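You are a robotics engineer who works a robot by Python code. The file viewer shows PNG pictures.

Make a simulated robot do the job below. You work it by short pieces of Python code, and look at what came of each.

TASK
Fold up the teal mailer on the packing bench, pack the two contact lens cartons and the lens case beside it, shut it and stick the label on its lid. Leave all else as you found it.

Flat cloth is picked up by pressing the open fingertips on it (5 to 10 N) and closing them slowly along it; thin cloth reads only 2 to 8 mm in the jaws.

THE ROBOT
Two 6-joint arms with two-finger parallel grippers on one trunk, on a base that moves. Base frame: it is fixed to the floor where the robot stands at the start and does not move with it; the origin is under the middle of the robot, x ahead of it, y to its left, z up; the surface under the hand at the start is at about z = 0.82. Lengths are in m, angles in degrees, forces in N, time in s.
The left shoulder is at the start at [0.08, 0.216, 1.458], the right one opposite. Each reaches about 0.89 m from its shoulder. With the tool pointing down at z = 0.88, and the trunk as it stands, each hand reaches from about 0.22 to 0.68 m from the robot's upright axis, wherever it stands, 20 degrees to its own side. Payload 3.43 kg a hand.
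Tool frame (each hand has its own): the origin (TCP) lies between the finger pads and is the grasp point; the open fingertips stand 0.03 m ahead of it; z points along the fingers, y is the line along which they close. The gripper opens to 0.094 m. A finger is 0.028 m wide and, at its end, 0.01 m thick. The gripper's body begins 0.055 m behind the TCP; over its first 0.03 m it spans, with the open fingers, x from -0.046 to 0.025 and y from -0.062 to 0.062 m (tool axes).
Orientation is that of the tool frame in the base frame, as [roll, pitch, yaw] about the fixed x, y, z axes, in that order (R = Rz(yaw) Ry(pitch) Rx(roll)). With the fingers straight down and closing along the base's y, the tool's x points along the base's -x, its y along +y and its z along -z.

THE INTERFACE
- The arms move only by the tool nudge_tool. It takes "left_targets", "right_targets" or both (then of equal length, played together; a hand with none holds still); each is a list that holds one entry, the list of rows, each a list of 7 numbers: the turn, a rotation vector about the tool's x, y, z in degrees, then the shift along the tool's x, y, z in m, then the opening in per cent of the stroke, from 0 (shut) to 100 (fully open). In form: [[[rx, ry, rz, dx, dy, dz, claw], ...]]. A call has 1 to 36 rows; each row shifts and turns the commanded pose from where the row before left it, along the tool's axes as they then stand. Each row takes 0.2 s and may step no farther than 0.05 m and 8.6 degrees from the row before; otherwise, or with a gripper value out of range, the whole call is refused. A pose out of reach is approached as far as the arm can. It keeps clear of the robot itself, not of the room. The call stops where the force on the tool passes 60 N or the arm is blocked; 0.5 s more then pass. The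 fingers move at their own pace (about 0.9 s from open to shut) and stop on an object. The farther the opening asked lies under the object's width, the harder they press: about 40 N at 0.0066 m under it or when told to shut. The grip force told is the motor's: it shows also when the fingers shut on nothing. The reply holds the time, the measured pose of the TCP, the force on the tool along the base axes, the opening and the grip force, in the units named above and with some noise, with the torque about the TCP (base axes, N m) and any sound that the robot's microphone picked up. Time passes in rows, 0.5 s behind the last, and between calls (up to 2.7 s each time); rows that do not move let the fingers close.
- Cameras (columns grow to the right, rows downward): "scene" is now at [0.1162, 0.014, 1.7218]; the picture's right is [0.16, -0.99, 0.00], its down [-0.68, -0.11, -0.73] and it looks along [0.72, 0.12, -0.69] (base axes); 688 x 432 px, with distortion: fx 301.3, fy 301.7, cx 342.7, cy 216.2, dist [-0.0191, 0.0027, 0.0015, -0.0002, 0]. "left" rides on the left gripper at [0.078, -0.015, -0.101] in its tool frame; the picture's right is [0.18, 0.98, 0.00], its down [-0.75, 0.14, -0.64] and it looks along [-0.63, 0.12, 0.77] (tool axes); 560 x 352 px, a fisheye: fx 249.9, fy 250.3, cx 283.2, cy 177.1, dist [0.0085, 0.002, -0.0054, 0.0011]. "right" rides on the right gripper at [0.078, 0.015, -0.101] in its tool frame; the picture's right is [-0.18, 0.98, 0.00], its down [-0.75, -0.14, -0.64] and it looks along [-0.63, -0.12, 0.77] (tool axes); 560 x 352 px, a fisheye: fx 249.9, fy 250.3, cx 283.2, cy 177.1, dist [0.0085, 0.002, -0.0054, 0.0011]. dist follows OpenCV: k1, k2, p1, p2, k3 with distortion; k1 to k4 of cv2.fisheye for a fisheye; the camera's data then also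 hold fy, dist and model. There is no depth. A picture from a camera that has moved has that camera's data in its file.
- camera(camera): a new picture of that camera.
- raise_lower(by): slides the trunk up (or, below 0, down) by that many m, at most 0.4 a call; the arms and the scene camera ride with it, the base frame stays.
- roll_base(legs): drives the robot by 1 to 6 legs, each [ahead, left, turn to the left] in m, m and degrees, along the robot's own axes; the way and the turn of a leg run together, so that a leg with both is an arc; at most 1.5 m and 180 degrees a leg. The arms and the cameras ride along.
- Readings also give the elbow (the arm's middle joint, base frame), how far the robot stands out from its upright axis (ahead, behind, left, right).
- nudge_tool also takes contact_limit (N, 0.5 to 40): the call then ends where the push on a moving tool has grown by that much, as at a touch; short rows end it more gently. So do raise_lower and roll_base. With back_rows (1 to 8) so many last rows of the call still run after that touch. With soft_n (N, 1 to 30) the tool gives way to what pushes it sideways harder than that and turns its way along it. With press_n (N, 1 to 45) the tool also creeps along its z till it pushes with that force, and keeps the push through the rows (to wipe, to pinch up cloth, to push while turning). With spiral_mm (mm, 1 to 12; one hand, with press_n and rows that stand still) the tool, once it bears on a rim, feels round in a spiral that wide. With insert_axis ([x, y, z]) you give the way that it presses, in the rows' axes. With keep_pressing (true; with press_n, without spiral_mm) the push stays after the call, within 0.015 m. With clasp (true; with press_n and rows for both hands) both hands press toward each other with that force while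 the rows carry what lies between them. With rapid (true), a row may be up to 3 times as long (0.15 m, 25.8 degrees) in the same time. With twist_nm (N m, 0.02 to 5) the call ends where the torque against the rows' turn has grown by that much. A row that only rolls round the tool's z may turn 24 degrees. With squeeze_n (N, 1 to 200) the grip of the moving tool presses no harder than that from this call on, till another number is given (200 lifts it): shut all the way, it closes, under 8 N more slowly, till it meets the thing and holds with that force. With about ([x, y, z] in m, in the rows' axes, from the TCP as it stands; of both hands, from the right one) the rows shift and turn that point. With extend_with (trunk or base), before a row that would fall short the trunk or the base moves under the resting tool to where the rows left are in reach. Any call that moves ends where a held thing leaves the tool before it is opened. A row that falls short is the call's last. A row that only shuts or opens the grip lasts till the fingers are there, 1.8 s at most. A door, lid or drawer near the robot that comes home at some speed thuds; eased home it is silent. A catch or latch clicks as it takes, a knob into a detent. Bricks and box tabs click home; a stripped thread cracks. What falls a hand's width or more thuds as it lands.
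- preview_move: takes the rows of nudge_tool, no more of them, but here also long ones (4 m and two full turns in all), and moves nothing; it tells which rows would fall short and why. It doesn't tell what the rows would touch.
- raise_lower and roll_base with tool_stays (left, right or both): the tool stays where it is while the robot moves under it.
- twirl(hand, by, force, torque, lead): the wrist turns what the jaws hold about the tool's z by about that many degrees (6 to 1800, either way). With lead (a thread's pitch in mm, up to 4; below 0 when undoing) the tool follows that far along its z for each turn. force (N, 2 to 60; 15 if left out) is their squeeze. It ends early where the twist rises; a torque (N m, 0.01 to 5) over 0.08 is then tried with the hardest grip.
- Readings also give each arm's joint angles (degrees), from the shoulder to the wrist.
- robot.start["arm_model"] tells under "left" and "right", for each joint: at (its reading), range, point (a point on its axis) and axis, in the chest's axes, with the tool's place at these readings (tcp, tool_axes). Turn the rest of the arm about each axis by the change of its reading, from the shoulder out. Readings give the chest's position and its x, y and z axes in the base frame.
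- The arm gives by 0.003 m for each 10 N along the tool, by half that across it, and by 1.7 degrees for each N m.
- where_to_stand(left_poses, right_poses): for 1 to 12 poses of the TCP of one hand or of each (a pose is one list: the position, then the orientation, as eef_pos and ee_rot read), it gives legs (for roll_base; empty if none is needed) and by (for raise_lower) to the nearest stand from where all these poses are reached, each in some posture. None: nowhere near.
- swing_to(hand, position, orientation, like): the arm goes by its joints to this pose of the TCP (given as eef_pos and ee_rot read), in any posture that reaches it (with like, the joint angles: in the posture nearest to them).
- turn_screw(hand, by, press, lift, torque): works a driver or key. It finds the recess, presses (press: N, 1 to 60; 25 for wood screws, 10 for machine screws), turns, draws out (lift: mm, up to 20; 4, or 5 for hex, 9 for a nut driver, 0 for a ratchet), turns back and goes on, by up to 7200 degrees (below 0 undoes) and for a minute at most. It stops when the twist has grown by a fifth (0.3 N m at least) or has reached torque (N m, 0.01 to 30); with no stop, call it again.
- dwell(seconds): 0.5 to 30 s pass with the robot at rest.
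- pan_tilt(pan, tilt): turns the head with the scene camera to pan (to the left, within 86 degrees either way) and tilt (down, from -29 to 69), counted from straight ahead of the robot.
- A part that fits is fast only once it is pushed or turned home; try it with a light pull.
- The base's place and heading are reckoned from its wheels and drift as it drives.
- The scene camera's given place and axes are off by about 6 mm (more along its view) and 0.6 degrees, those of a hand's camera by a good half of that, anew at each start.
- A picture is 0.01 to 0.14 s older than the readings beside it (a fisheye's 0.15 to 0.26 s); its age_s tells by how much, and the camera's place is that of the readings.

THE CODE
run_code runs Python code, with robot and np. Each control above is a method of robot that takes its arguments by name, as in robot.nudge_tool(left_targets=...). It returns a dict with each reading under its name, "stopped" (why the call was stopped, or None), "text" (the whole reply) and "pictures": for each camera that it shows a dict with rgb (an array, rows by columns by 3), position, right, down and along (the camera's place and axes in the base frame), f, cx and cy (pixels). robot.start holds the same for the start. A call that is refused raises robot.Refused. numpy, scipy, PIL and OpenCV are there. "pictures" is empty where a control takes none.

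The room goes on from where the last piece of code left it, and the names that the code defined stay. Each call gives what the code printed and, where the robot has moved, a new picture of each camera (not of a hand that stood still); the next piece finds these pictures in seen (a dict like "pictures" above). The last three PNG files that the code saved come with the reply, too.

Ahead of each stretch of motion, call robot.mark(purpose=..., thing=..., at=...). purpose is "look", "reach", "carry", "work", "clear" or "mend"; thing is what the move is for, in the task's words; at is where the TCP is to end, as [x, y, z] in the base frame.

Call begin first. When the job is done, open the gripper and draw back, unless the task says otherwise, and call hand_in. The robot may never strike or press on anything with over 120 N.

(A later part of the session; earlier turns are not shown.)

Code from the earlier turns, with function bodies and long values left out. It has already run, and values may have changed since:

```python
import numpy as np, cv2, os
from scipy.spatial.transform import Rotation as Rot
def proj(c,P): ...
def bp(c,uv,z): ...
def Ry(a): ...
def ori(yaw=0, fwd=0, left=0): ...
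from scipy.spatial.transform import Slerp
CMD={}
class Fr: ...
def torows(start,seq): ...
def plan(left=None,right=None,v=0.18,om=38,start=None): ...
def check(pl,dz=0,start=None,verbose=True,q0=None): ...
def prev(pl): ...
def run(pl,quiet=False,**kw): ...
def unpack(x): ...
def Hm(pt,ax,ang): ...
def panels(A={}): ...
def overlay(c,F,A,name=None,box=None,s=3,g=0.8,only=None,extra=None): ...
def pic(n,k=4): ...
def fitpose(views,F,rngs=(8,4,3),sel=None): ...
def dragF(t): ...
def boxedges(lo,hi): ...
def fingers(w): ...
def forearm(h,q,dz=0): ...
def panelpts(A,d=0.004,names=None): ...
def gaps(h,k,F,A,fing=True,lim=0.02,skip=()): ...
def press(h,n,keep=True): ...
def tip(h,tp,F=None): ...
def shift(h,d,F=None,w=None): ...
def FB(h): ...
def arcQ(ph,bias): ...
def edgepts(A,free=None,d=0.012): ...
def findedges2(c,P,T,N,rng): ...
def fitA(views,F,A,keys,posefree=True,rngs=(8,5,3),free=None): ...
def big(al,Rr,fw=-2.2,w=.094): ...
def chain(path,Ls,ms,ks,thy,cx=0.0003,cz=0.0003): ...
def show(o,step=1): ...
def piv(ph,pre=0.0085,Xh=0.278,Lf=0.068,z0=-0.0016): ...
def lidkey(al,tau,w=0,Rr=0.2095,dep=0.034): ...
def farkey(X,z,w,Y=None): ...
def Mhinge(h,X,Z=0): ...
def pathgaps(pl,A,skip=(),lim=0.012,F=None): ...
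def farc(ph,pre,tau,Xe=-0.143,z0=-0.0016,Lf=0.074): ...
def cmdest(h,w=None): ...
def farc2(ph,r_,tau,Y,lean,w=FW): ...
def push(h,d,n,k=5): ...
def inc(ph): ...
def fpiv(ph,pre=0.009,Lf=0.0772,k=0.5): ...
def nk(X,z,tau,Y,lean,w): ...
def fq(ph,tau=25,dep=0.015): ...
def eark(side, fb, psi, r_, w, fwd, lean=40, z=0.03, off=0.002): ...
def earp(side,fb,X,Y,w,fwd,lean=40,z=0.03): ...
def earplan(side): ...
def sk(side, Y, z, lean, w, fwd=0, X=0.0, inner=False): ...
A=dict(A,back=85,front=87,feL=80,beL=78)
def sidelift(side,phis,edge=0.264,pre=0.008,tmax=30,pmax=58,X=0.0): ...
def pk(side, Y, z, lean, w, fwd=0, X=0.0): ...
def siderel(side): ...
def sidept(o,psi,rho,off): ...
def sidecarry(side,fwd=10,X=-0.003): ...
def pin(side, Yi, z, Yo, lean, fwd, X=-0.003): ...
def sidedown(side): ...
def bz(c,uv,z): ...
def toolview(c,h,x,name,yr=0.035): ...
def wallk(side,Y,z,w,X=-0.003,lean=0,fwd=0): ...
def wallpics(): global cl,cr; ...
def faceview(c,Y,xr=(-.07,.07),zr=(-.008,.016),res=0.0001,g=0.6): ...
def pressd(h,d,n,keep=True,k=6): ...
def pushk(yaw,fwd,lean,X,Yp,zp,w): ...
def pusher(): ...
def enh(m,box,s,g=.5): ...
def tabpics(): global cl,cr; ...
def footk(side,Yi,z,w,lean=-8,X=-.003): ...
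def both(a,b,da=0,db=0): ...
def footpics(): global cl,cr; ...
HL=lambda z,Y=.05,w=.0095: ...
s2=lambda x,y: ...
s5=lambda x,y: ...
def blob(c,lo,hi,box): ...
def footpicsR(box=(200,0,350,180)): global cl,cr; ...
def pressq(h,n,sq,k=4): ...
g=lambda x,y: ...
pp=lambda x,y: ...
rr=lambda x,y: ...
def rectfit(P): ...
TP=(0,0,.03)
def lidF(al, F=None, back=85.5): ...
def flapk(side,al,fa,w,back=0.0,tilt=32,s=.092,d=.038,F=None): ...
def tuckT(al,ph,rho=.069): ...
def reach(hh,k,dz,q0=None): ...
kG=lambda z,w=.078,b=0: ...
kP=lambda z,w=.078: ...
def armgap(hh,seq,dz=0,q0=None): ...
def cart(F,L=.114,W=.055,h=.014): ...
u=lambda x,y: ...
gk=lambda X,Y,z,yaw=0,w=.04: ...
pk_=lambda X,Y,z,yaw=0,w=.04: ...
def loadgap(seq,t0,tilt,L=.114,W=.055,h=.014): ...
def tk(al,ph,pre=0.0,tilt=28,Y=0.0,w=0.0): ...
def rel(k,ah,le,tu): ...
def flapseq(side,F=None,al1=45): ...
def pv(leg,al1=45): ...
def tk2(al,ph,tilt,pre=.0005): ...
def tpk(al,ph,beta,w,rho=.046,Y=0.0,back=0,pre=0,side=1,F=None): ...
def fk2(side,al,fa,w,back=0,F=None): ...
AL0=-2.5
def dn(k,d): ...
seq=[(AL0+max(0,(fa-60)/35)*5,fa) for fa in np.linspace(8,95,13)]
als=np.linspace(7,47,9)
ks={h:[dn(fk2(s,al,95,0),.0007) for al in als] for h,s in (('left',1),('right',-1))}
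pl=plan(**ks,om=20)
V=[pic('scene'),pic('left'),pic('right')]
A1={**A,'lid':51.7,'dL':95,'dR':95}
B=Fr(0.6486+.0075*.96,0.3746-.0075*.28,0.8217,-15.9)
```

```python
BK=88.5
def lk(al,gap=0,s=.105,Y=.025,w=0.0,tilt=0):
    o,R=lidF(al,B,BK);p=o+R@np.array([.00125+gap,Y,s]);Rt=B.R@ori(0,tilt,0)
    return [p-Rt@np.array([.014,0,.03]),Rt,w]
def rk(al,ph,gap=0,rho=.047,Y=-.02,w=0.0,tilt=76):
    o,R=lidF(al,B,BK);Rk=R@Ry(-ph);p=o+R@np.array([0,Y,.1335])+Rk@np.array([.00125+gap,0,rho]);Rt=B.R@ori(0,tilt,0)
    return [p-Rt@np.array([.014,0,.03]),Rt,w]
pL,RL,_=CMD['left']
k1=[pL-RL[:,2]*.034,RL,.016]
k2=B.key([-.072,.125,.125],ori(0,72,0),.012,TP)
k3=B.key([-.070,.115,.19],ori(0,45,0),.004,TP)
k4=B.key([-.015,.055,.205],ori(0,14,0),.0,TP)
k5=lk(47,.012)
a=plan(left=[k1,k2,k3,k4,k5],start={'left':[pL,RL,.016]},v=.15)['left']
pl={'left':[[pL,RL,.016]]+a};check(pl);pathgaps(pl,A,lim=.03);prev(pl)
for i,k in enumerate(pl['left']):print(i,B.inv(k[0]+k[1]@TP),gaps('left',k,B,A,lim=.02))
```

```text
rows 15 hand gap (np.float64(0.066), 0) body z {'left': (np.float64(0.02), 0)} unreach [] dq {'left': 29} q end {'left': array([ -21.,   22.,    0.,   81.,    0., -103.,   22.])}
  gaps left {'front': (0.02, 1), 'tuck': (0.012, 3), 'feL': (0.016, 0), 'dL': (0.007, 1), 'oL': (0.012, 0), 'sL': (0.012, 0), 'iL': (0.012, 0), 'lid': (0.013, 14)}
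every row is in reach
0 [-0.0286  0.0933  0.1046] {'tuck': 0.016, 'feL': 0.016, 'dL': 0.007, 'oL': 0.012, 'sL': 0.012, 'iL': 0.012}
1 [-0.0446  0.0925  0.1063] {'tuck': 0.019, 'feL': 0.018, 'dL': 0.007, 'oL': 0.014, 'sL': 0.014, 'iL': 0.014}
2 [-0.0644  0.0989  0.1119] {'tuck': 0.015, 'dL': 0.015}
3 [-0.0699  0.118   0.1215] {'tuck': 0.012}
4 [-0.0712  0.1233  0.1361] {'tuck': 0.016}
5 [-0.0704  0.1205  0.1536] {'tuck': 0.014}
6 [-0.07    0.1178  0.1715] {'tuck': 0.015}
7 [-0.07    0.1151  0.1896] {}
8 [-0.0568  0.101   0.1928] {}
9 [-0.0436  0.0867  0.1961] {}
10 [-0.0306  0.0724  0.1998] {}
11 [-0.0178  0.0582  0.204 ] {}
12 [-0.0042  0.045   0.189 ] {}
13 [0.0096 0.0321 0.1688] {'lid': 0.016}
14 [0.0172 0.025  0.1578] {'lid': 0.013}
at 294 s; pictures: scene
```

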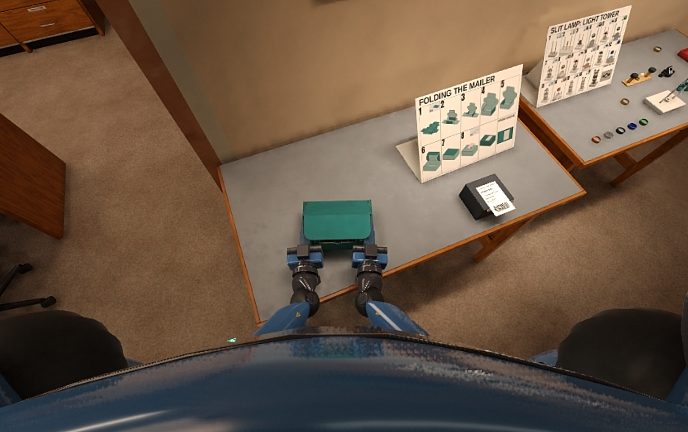

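```python
k2=B.key([-.076,.130,.125],ori(0,74,0),.012,TP)
k3=B.key([-.072,.124,.192],ori(0,45,0),.004,TP)
k5=lk(47,.008)
a=plan(left=[k1,k2,k3,k4,k5],start={'left':[pL,RL,.016]},v=.15,om=32)['left']
pl={'left':[[pL,RL,.016]]+a};check(pl);pathgaps(pl,A,lim=.03)
robot.mark(purpose='reach',thing='mailer lid',at=[float(x) for x in k5[0]])
r=run(pl)
V=[pic('scene'),pic('left'),pic('right')]
for i,c in enumerate(V): overlay(c,B,A,'/tmp/o%d.png'%i,box=[(260,140,420,280),(0,0,560,352),(0,0,560,352)][i],s=[6,2.5,2][i],only=['tuck','lid','dL','dR','back','oL','oR','front'])
```

```text
rows 17 hand gap (np.float64(0.066), 0) body z {'left': (np.float64(0.02), 0)} unreach [] dq {'left': 26} q end {'left': array([ -21.,   22.,    0.,   81.,    0., -103.,   22.])}
  gaps left {'front': (0.02, 1), 'tuck': (0.015, 2), 'feL': (0.016, 0), 'dL': (0.007, 1), 'oL': (0.012, 0), 'sL': (0.012, 0), 'iL': (0.012, 0), 'lid': (0.009, 16)}
t 298.8 stopped: None
  left [0.676, 0.3921, 1.006] [179.8, -0.2, 164.0] F [0.3, 0.3, 0.4] T [-0.03, -0.01, 0.0] w 0.0 31.4 q [-21.3, 21.6, 0.0, 81.6, -0.2, -103.4, 21.8]
  right [0.5742, 0.2995, 0.9291] [150.0, 82.7, 131.0] F [0.1, -0.4, 0.0] T [0.06, 0.09, 0.03] w 0.0016 40.2 q [-39.6, -11.1, 0.0, 72.8, -110.8, -45.4, 127.7]
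  >> left joints allow a turn about the tool's z of: [190.0, -150.0]
  chest z 1.4994
  err left [-0.0006 -0.0005 -0.0005] 0.3
at 299 s; pictures: scene, left, o0.png, o1.png, o2.png
```

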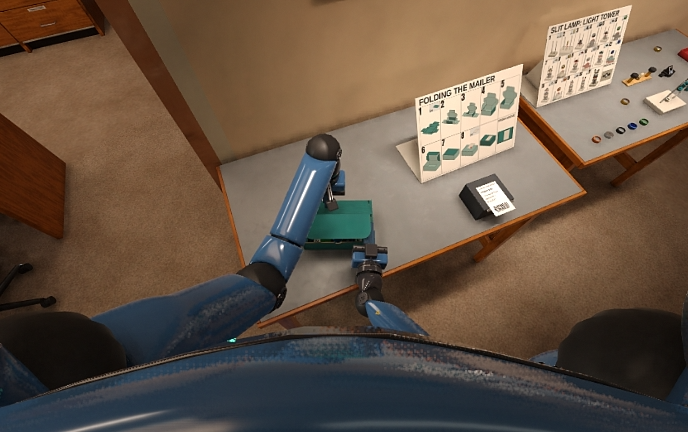

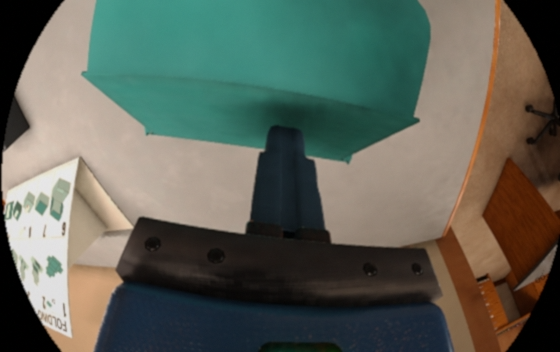

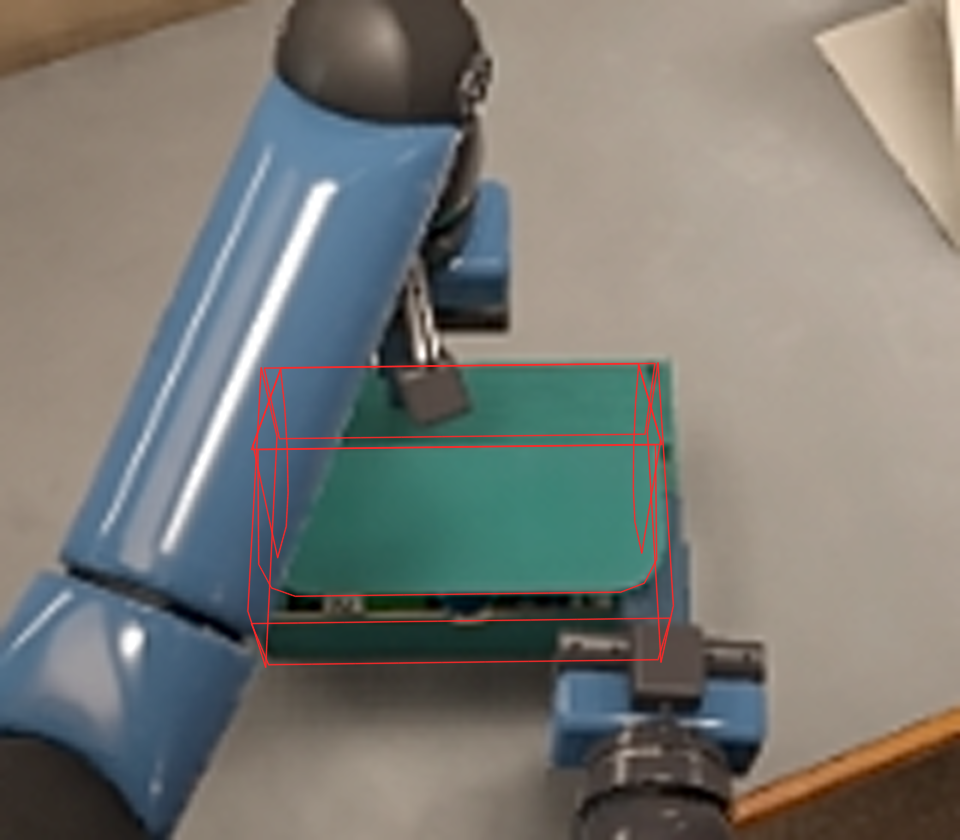

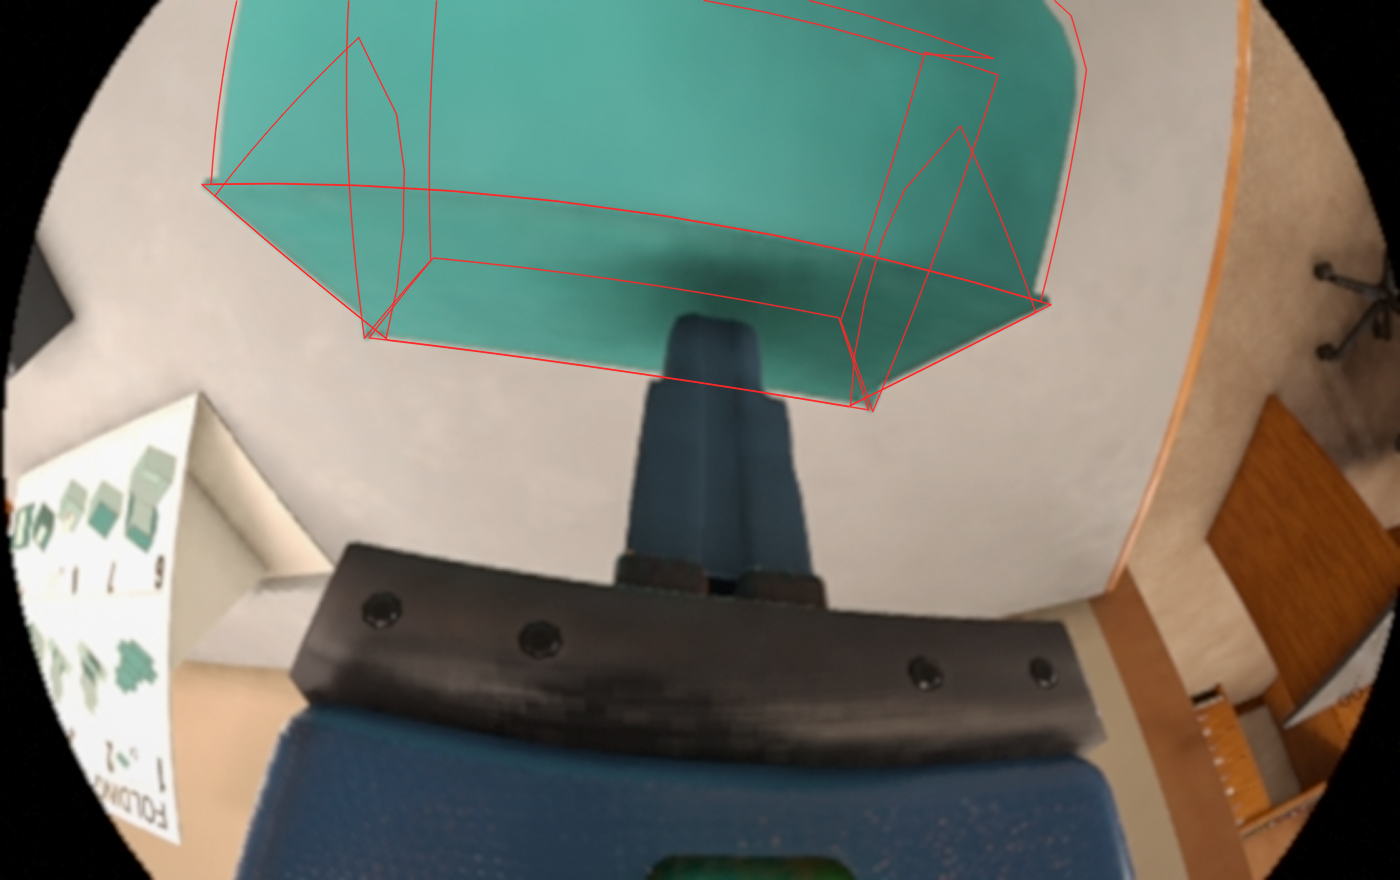

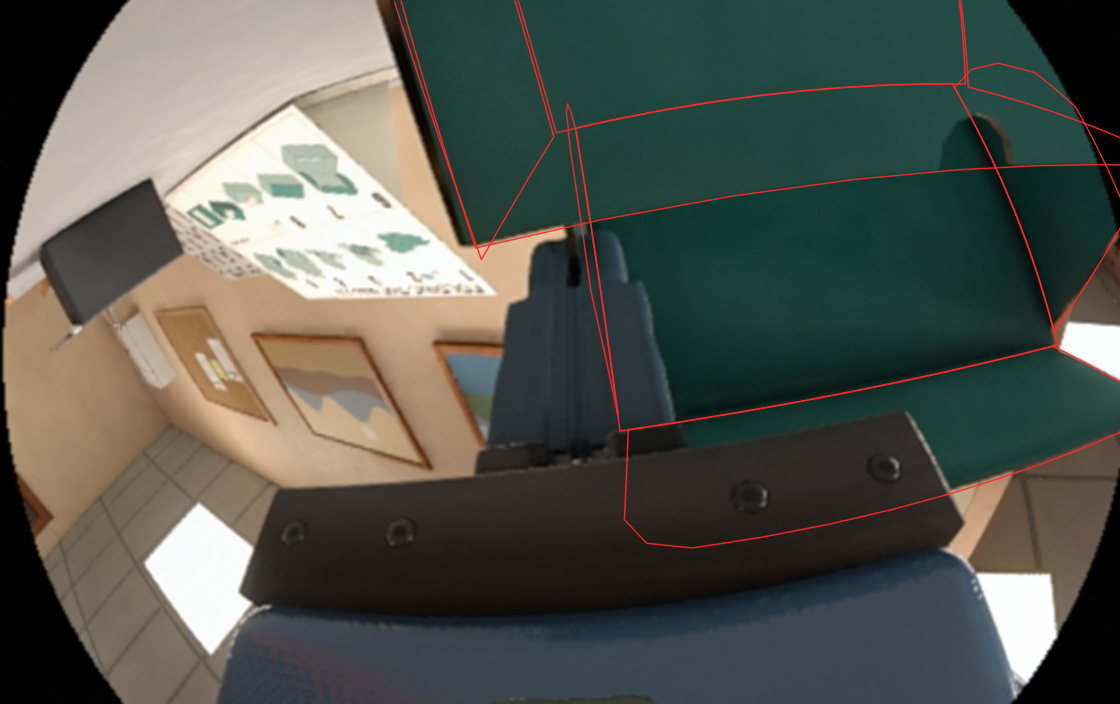

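```python
pR,RR,_=CMD['right']
kL=lk(47,.0005)
k1=[pR-RR[:,2]*.036,RR,.016]
k2=B.key([-.108,-.088,.128],ori(0,78,0),.008,TP)
k3=B.key([-.108,-.06,.176],ori(0,72,0),.0,TP)
k4=rk(47,60,.016,tilt=70);k4[0]=k4[0]+B.R@np.array([-.008,-.008,0])
k5=rk(47,60,.005,tilt=70)
a=plan(right=[k1,k2,k3,k4,k5],start={'right':[pR,RR,.016]},v=.13,om=32)['right']
pl1=plan(left=[kL],v=.03)
pl={'right':[[pR,RR,.016]]+a};q=check(pl,start={'left':kL,'right':CMD['right']});pathgaps(pl,A,lim=.03);prev(pl)
for i,k in enumerate(pl['right']):print(i,B.inv(k[0]+k[1]@TP),gaps('right',k,B,A,lim=.02))
SEQ=[(47,60,70),(48,72,71),(50,85,73),(53,97,75),(57,104,77),(61,104,78),(65,102,78)]
kl=[lk(al) for al,ph,t in SEQ];kr=[rk(al,ph,tilt=t) for al,ph,t in SEQ]
check({'left':kl,'right':kr},q0=q)
for (al,ph,t),k in zip(SEQ,kr):
    Ax={**A,'lid':al+1.5,'tuck':ph};print(al,ph,panels(Ax)['tuck'][4],gaps('right',k,B,Ax,lim=.03))
print(robot.preview_move(right_targets=[torows(CMD['right'],[k1,k2,k3,k5]+kr)],left_targets=[torows(CMD['left'],[kL]*4+kl)])['text'])
```

```text
rows 10 hand gap (np.float64(0.058), 9) body z {'right': (np.float64(0.02), 0)} unreach [] dq {'right': 9} q end {'right': array([-54., -15.,   0., 100., -69., -54.,  82.])}
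  gaps right {'front': (0.02, 1), 'tuck': (0.006, 9), 'feR': (0.016, 0), 'dR': (0.007, 1), 'oR': (0.012, 0), 'sR': (0.012, 0), 'iR': (0.012, 0)}
every row is in reach
0 [-0.0296 -0.0929  0.1046] {'tuck': 0.017, 'feR': 0.016, 'dR': 0.007, 'oR': 0.012, 'sR': 0.012, 'iR': 0.012}
1 [-0.0433 -0.0921  0.1061] {'tuck': 0.019, 'feR': 0.018, 'dR': 0.007, 'oR': 0.013, 'sR': 0.013, 'iR': 0.014}
2 [-0.0679 -0.0907  0.1096] {'tuck': 0.018, 'dR': 0.019, 'oR': 0.017, 'sR': 0.017, 'iR': 0.018}
3 [-0.0902 -0.0892  0.1199] {'tuck': 0.012}
4 [-0.108  -0.0855  0.1322] {'tuck': 0.012}
5 [-0.108  -0.0735  0.1529] {'tuck': 0.016}
6 [-0.108  -0.0614  0.1736] {}
7 [-0.0937 -0.0438  0.1798] {}
8 [-0.0775 -0.0264  0.1813] {'tuck': 0.017}
9 [-0.0686 -0.02    0.1729] {'tuck': 0.006}
rows 7 hand gap (np.float64(0.041), 6) body z {'left': (np.float64(0.209), 6), 'right': (np.float64(0.031), 6)} unreach [] dq {'left': 1, 'right': 6} q end {'left': array([-22.,  17.,   0.,  82.,   0., -99.,  23.]), 'right': array([-54.,  -9.,   0.,  74., -93., -52., 111.])}
47 60 [-0.0926  0.075   0.1473] {'tuck': 0.001}
48 72 [-0.088   0.075   0.1313] {'tuck': 0.001}
50 85 [-0.0801  0.075   0.1135] {'lid': 0.027, 'tuck': 0.001}
53 97 [-0.0701  0.075   0.0971] {'lid': 0.022, 'tuck': 0.001}
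57 104 [-0.0634  0.075   0.0839] {'lid': 0.02, 'tuck': 0.001}
61 104 [-0.0636  0.075   0.0745] {'front': 0.025, 'lid': 0.019, 'tuck': 0.001}
65 102 [-0.0655  0.075   0.0657] {'front': 0.016, 'lid': 0.019, 'tuck': 0.001}
every row is in reach
at 299 s; pictures: scene
```

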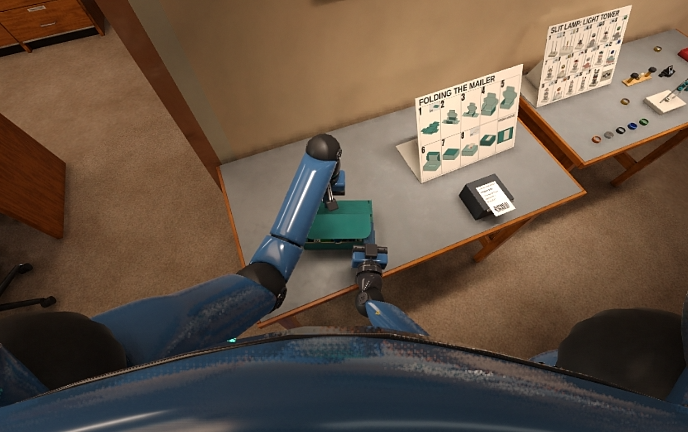

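```python
robot.mark(purpose='reach',thing='tuck flap of the mailer lid',at=[float(x) for x in k5[0]])
L=pl1['left'];n=len(L)
plb={'left':L+[kL]*len(pl['right']),'right':[CMD['right']]*n+pl['right']}
plb['right']=[CMD['right']]*n+[[pR,RR,.016]]*2+a;plb['left']=L+[kL]*(len(a)+2)
r=run(plb)
V=[pic('scene'),pic('left'),pic('right')]
for i,c in enumerate(V): overlay(c,B,A,'/tmp/o%d.png'%i,box=[(260,140,420,280),(0,0,560,352),(0,0,560,352)][i],s=[6,2.5,2.5][i],only=['tuck','lid','dL','dR','back','oL','oR','front'])
```

```text
t 302.1 stopped: None
  left [0.6722, 0.3934, 1.0023] [179.7, -0.1, 164.0] F [0.1, 0.8, -0.4] T [0.0, 0.01, 0.03] w 0.0 31.0 q [-21.5, 20.6, 0.0, 82.1, -0.2, -102.9, 22.0]
  right [0.5575, 0.3789, 1.0032] [179.9, 70.0, 164.3] F [-0.4, -0.6, -0.4] T [-0.04, -0.01, 0.01] w 0.0 27.4 q [-54.1, -15.2, 0.0, 100.2, -68.8, -53.8, 81.3]
  >> left joints allow a turn about the tool's z of: [190.0, -150.0]
  >> right joints allow a turn about the tool's z of: [90.0, -250.0]
  chest z 1.4994
  err left [ 0.0005 -0.0006  0.0012] 0.33
  err right [ 0.0003 -0.0009 -0.0017] 0.3
at 302 s; pictures: scene, right, left, o0.png, o1.png, o2.png
```

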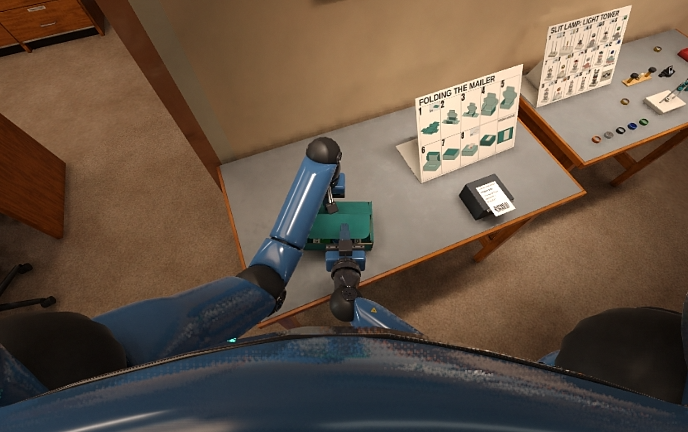

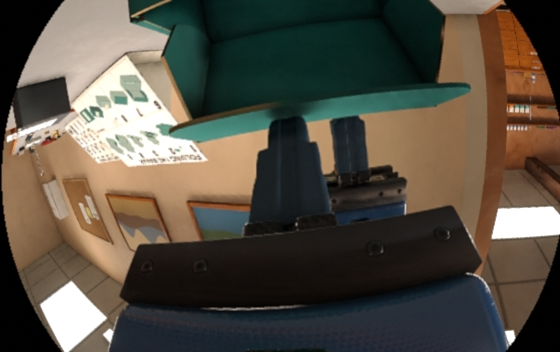

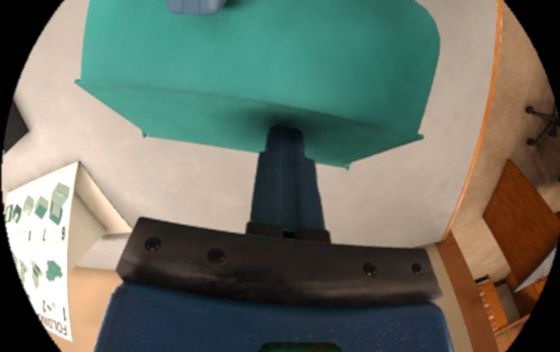

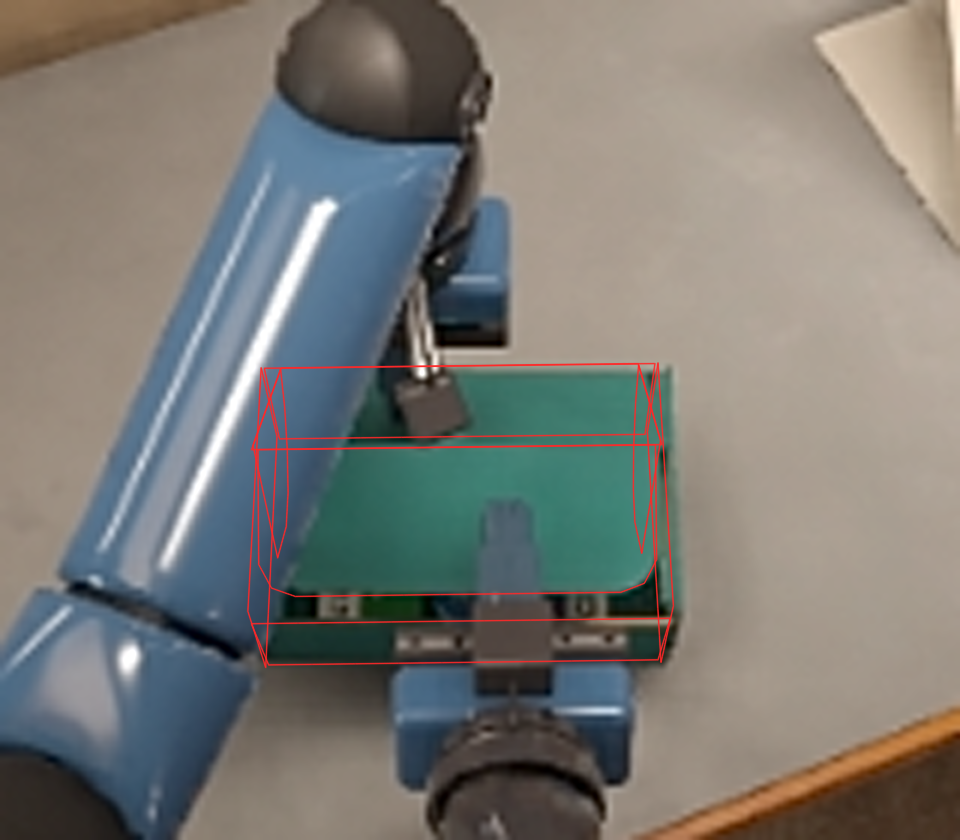

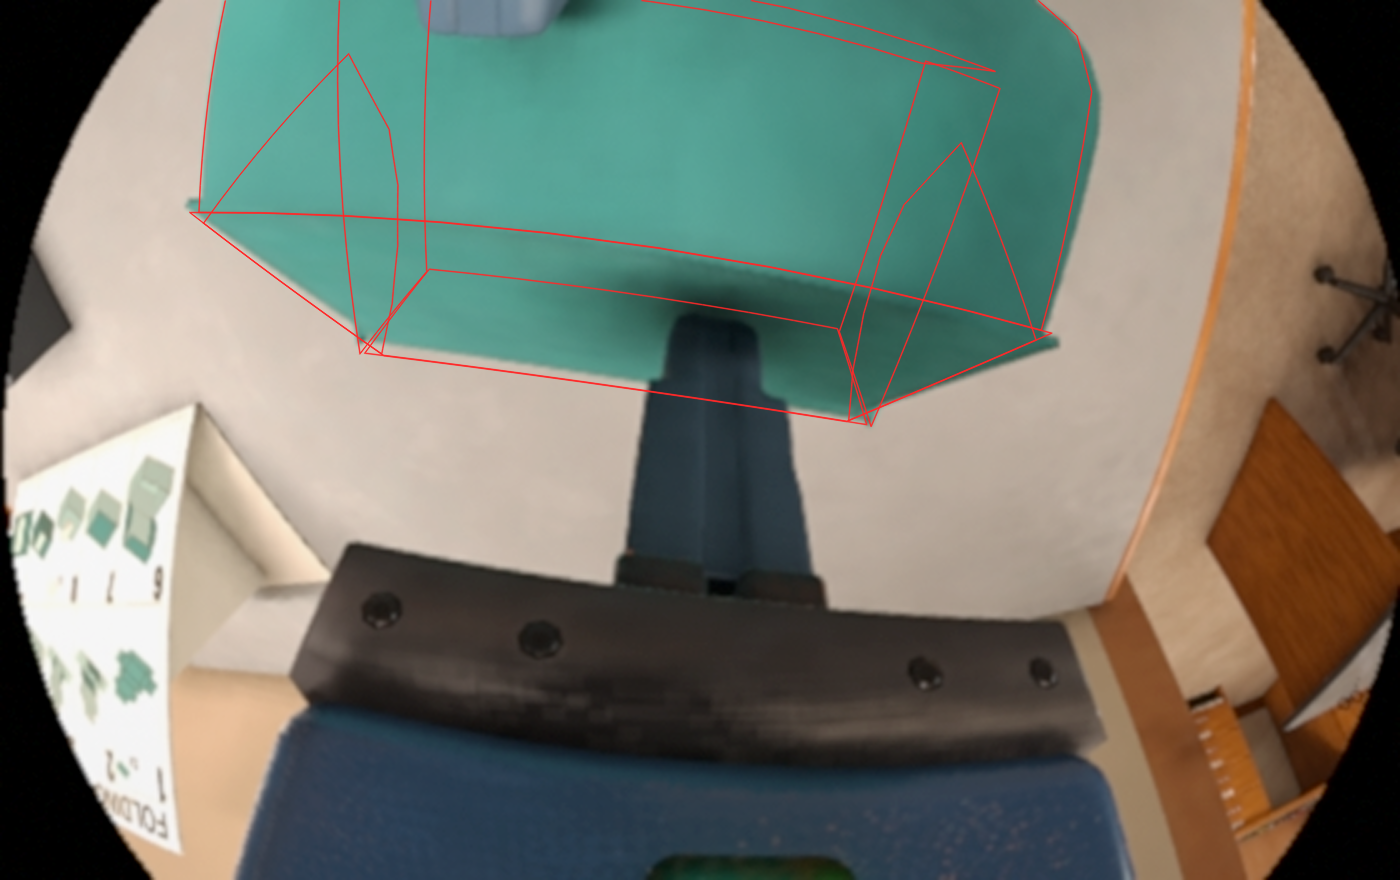

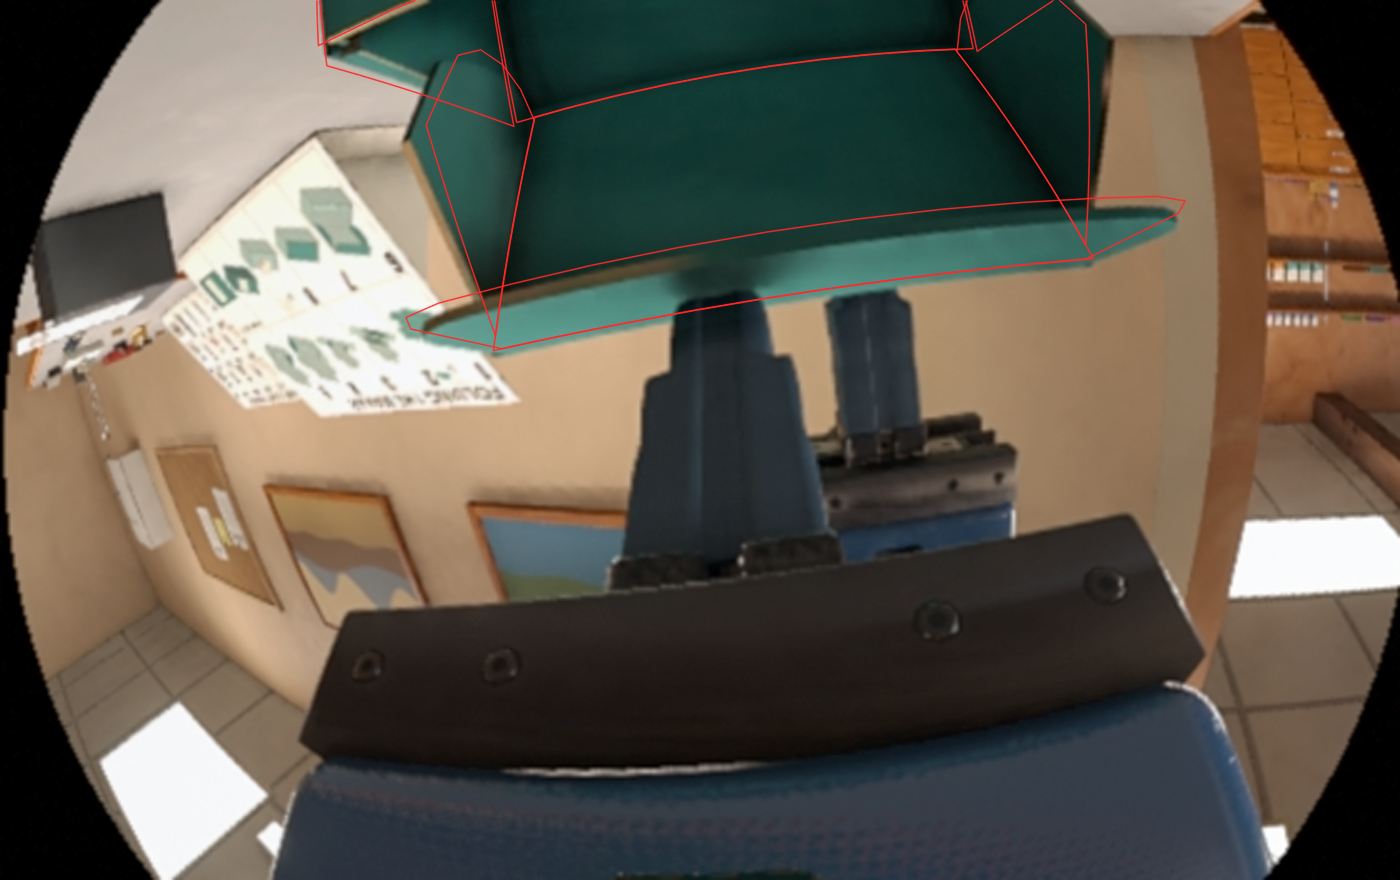

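```python
from scipy.optimize import least_squares
obsL=[((188,206),(-.0965,.1335)),((1058,343),(.0965,.1335)),((360,341),(-.105,0)),((869,421),(.105,0))]
def f(x):
    F=Fr(x[0],x[1],0.8217,x[2]);o,R=lidF(x[3],F,BK);e=[]
    for uv,(Y,s) in obsL:
        p=o+R@np.array([.001,Y,s]);e+=list(np.ravel(proj(V[1],p[None]))-((np.array(uv)+.5)/2.5-.5))
    return e
s_=least_squares(f,[B.o[0],B.o[1],B.yaw,47],x_scale=[.001,.001,1,1]);print(s_.x,np.round(s_.fun,1),B)
B2=Fr(s_.x[0],s_.x[1],0.8217,s_.x[2]);A2={**A,'lid':s_.x[3]+1.5,'tuck':58,'dL':89,'dR':89}
for i,c in enumerate(V): overlay(c,B2,A2,'/tmp/o%d.png'%i,box=[(260,140,420,280),(0,0,560,200),(100,0,500,180)][i],s=[6,2.5,3.5][i],only=['tuck','lid','dL','dR','back','oL','oR','front'])
```

```text
[  0.653    0.3744 -16.9202  46.0393] [-1.5 -0.5  1.3 -0.   0.8  1.4 -1.   1.1] Fr(0.6558,0.3725,0.8217,-15.90)
at 302 s; pictures: o0.png, o1.png, o2.png
```

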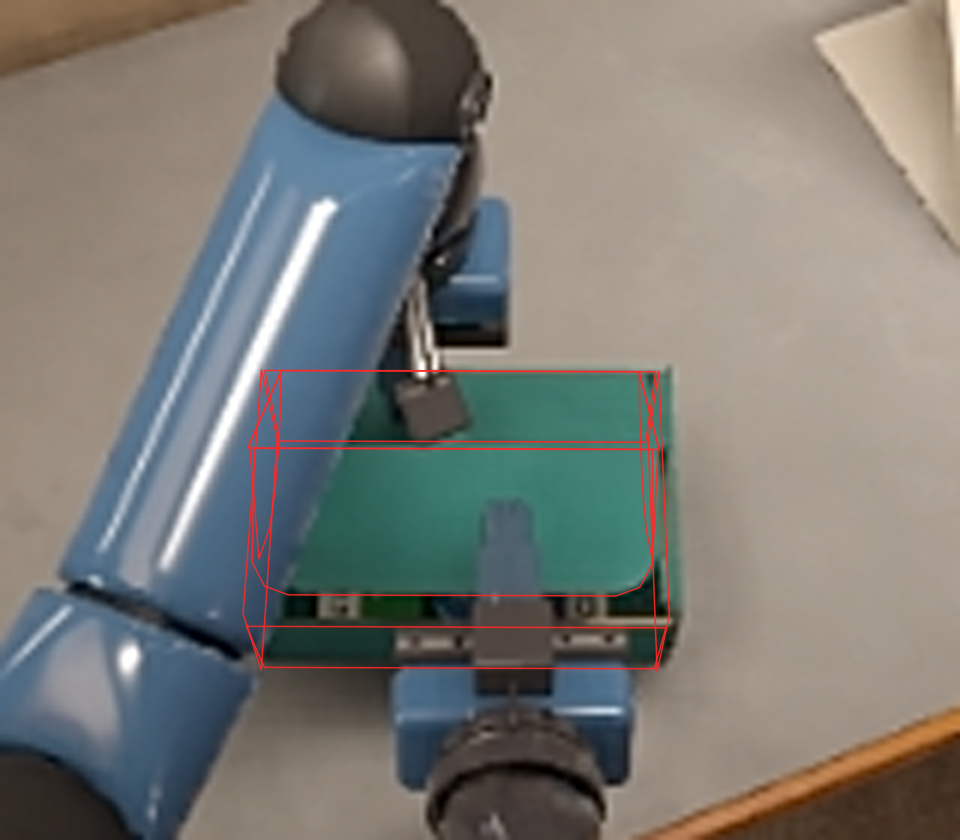

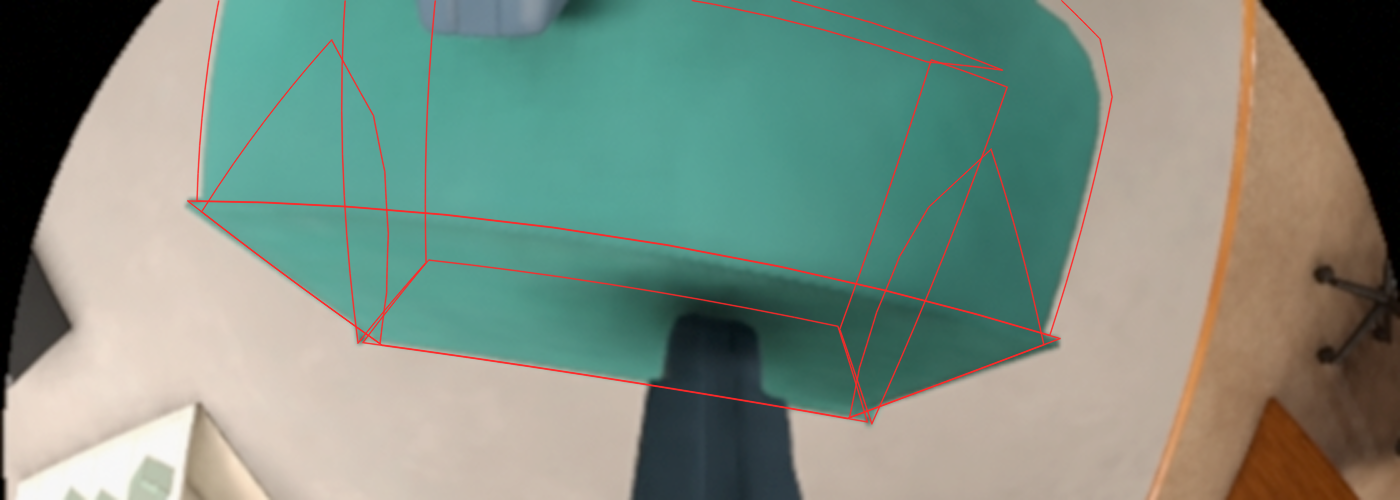

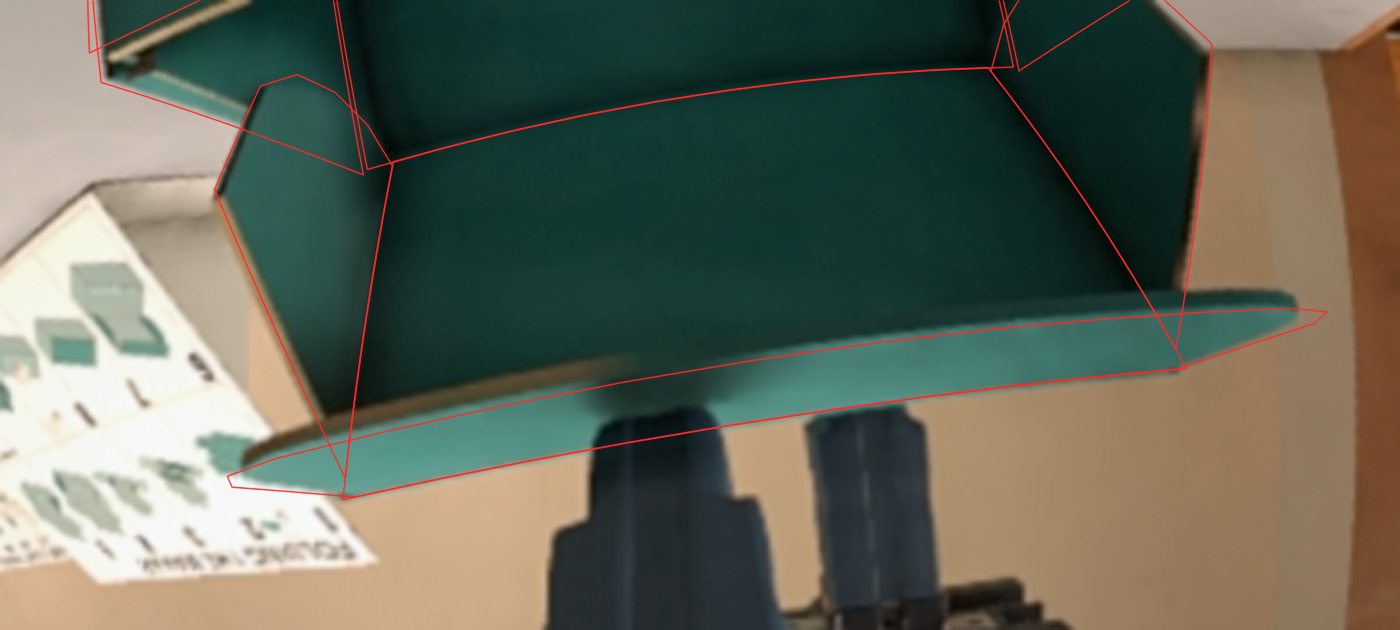

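```python
B=B2;A=A2;A['tuck']=60
for z in (.073,.075):
    print(z,[B.inv(bp(V[2],(100+(u+.5)/3.5-.5,(v+.5)/3.5-.5),0.8217+z)).round(4) for u,v in [(109,58),(180,28),(240,1)]])
    print([B.inv(bp(V[0],(260+(u+.5)/6-.5,140+(v+.5)/6-.5),0.8217+z)).round(4) for u,v in [(300,621),(620,621)]])
print(B.inv(lidF(46,B,BK)[0]))
```

```text
0.073 [array([-0.0683, -0.1055,  0.073 ]), array([-0.0669, -0.0907,  0.073 ]), array([-0.0675, -0.0782,  0.073 ])]
[array([-0.0724,  0.0782,  0.073 ]), array([-0.0718, -0.0824,  0.073 ])]
0.075 [array([-0.0721, -0.103 ,  0.075 ]), array([-0.0708, -0.0887,  0.075 ]), array([-0.0713, -0.0765,  0.075 ])]
[array([-0.0733,  0.0779,  0.075 ]), array([-0.0726, -0.0823,  0.075 ])]
[ 0.071  -0.      0.0765]
at 302 s; pictures: none, as the robot has not moved
```

```python
SEQ=[(46,60,70),(46.5,72,71),(48,85,73),(51,97,76),(55,105,78),(59.5,107,80)]
kl=[lk(al) for al,ph,t in SEQ];kr=[rk(al,ph,tilt=t,rho=.046) for al,ph,t in SEQ]
# keep the two hands in step, key by key
def steps(kl,kr,ns):
    out={'left':[],'right':[]};cur=dict(CMD)
    for a,b,n in zip(kl,kr,ns):
        for h,k in(('left',a),('right',b)):
            s0=cur[h];S=Slerp([0,1],Rot.from_matrix([s0[1],k[1]]))
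            out[h]+=[[s0[0]+(k[0]-s0[0])*t,S(t).as_matrix(),s0[2]+(k[2]-s0[2])*t] for t in np.arange(1,n+1)/n];cur[h]=k
    return out
pl=steps(kl,kr,[1,2,2,2,2,2]);check(pl)
robot.mark(purpose='work',thing='tuck flap and lid of the mailer',at=[float(x) for x in kr[-1][0]])
r=run(pl)
V=[pic('scene'),pic('left'),pic('right')]
A2={**A,'lid':61,'tuck':107}
for i,c in enumerate(V): overlay(c,B,A2,'/tmp/o%d.png'%i,box=[(260,140,420,280),(0,0,560,200),(0,0,560,260)][i],s=[6,2.5,2.5][i],only=['tuck','lid','back','oL','oR','front'])
```

```text
rows 11 hand gap (np.float64(0.041), 10) body z {'left': (np.float64(0.218), 10), 'right': (np.float64(0.038), 10)} unreach [] dq {'left': 0, 'right': 4} q end {'left': array([ -22.,   18.,    0.,   83.,    0., -101.,   22.]), 'right': array([-55.,  -8.,   0.,  75., -94., -54., 112.])}
t 304.7 stopped: None
  left [0.6548, 0.3995, 0.984] [179.7, 0.0, 163.2] F [1.5, -0.7, 1.0] T [-0.01, -0.05, -0.02] w 0.0 31.2 q [-22.2, 17.6, 0.0, 83.4, -0.3, -101.1, 21.9]
  right [0.5661, 0.3768, 0.9404] [179.5, 79.9, 162.9] F [-2.2, 0.8, 0.9] T [0.02, 0.05, -0.01] w 0.0 27.3 q [-54.9, -8.9, 0.0, 75.8, -94.4, -54.0, 111.5]
  >> left joints allow a turn about the tool's z of: [190.0, -150.0]
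  >> right joints allow a turn about the tool's z of: [60.0, -280.0]
  chest z 1.4994
  err left [-0.0008 -0.0003  0.0015] 0.32
  err right [-0.0016 -0.0027 -0.0001] 0.34
at 305 s; pictures: scene, right, left, o0.png, o1.png, o2.png
```

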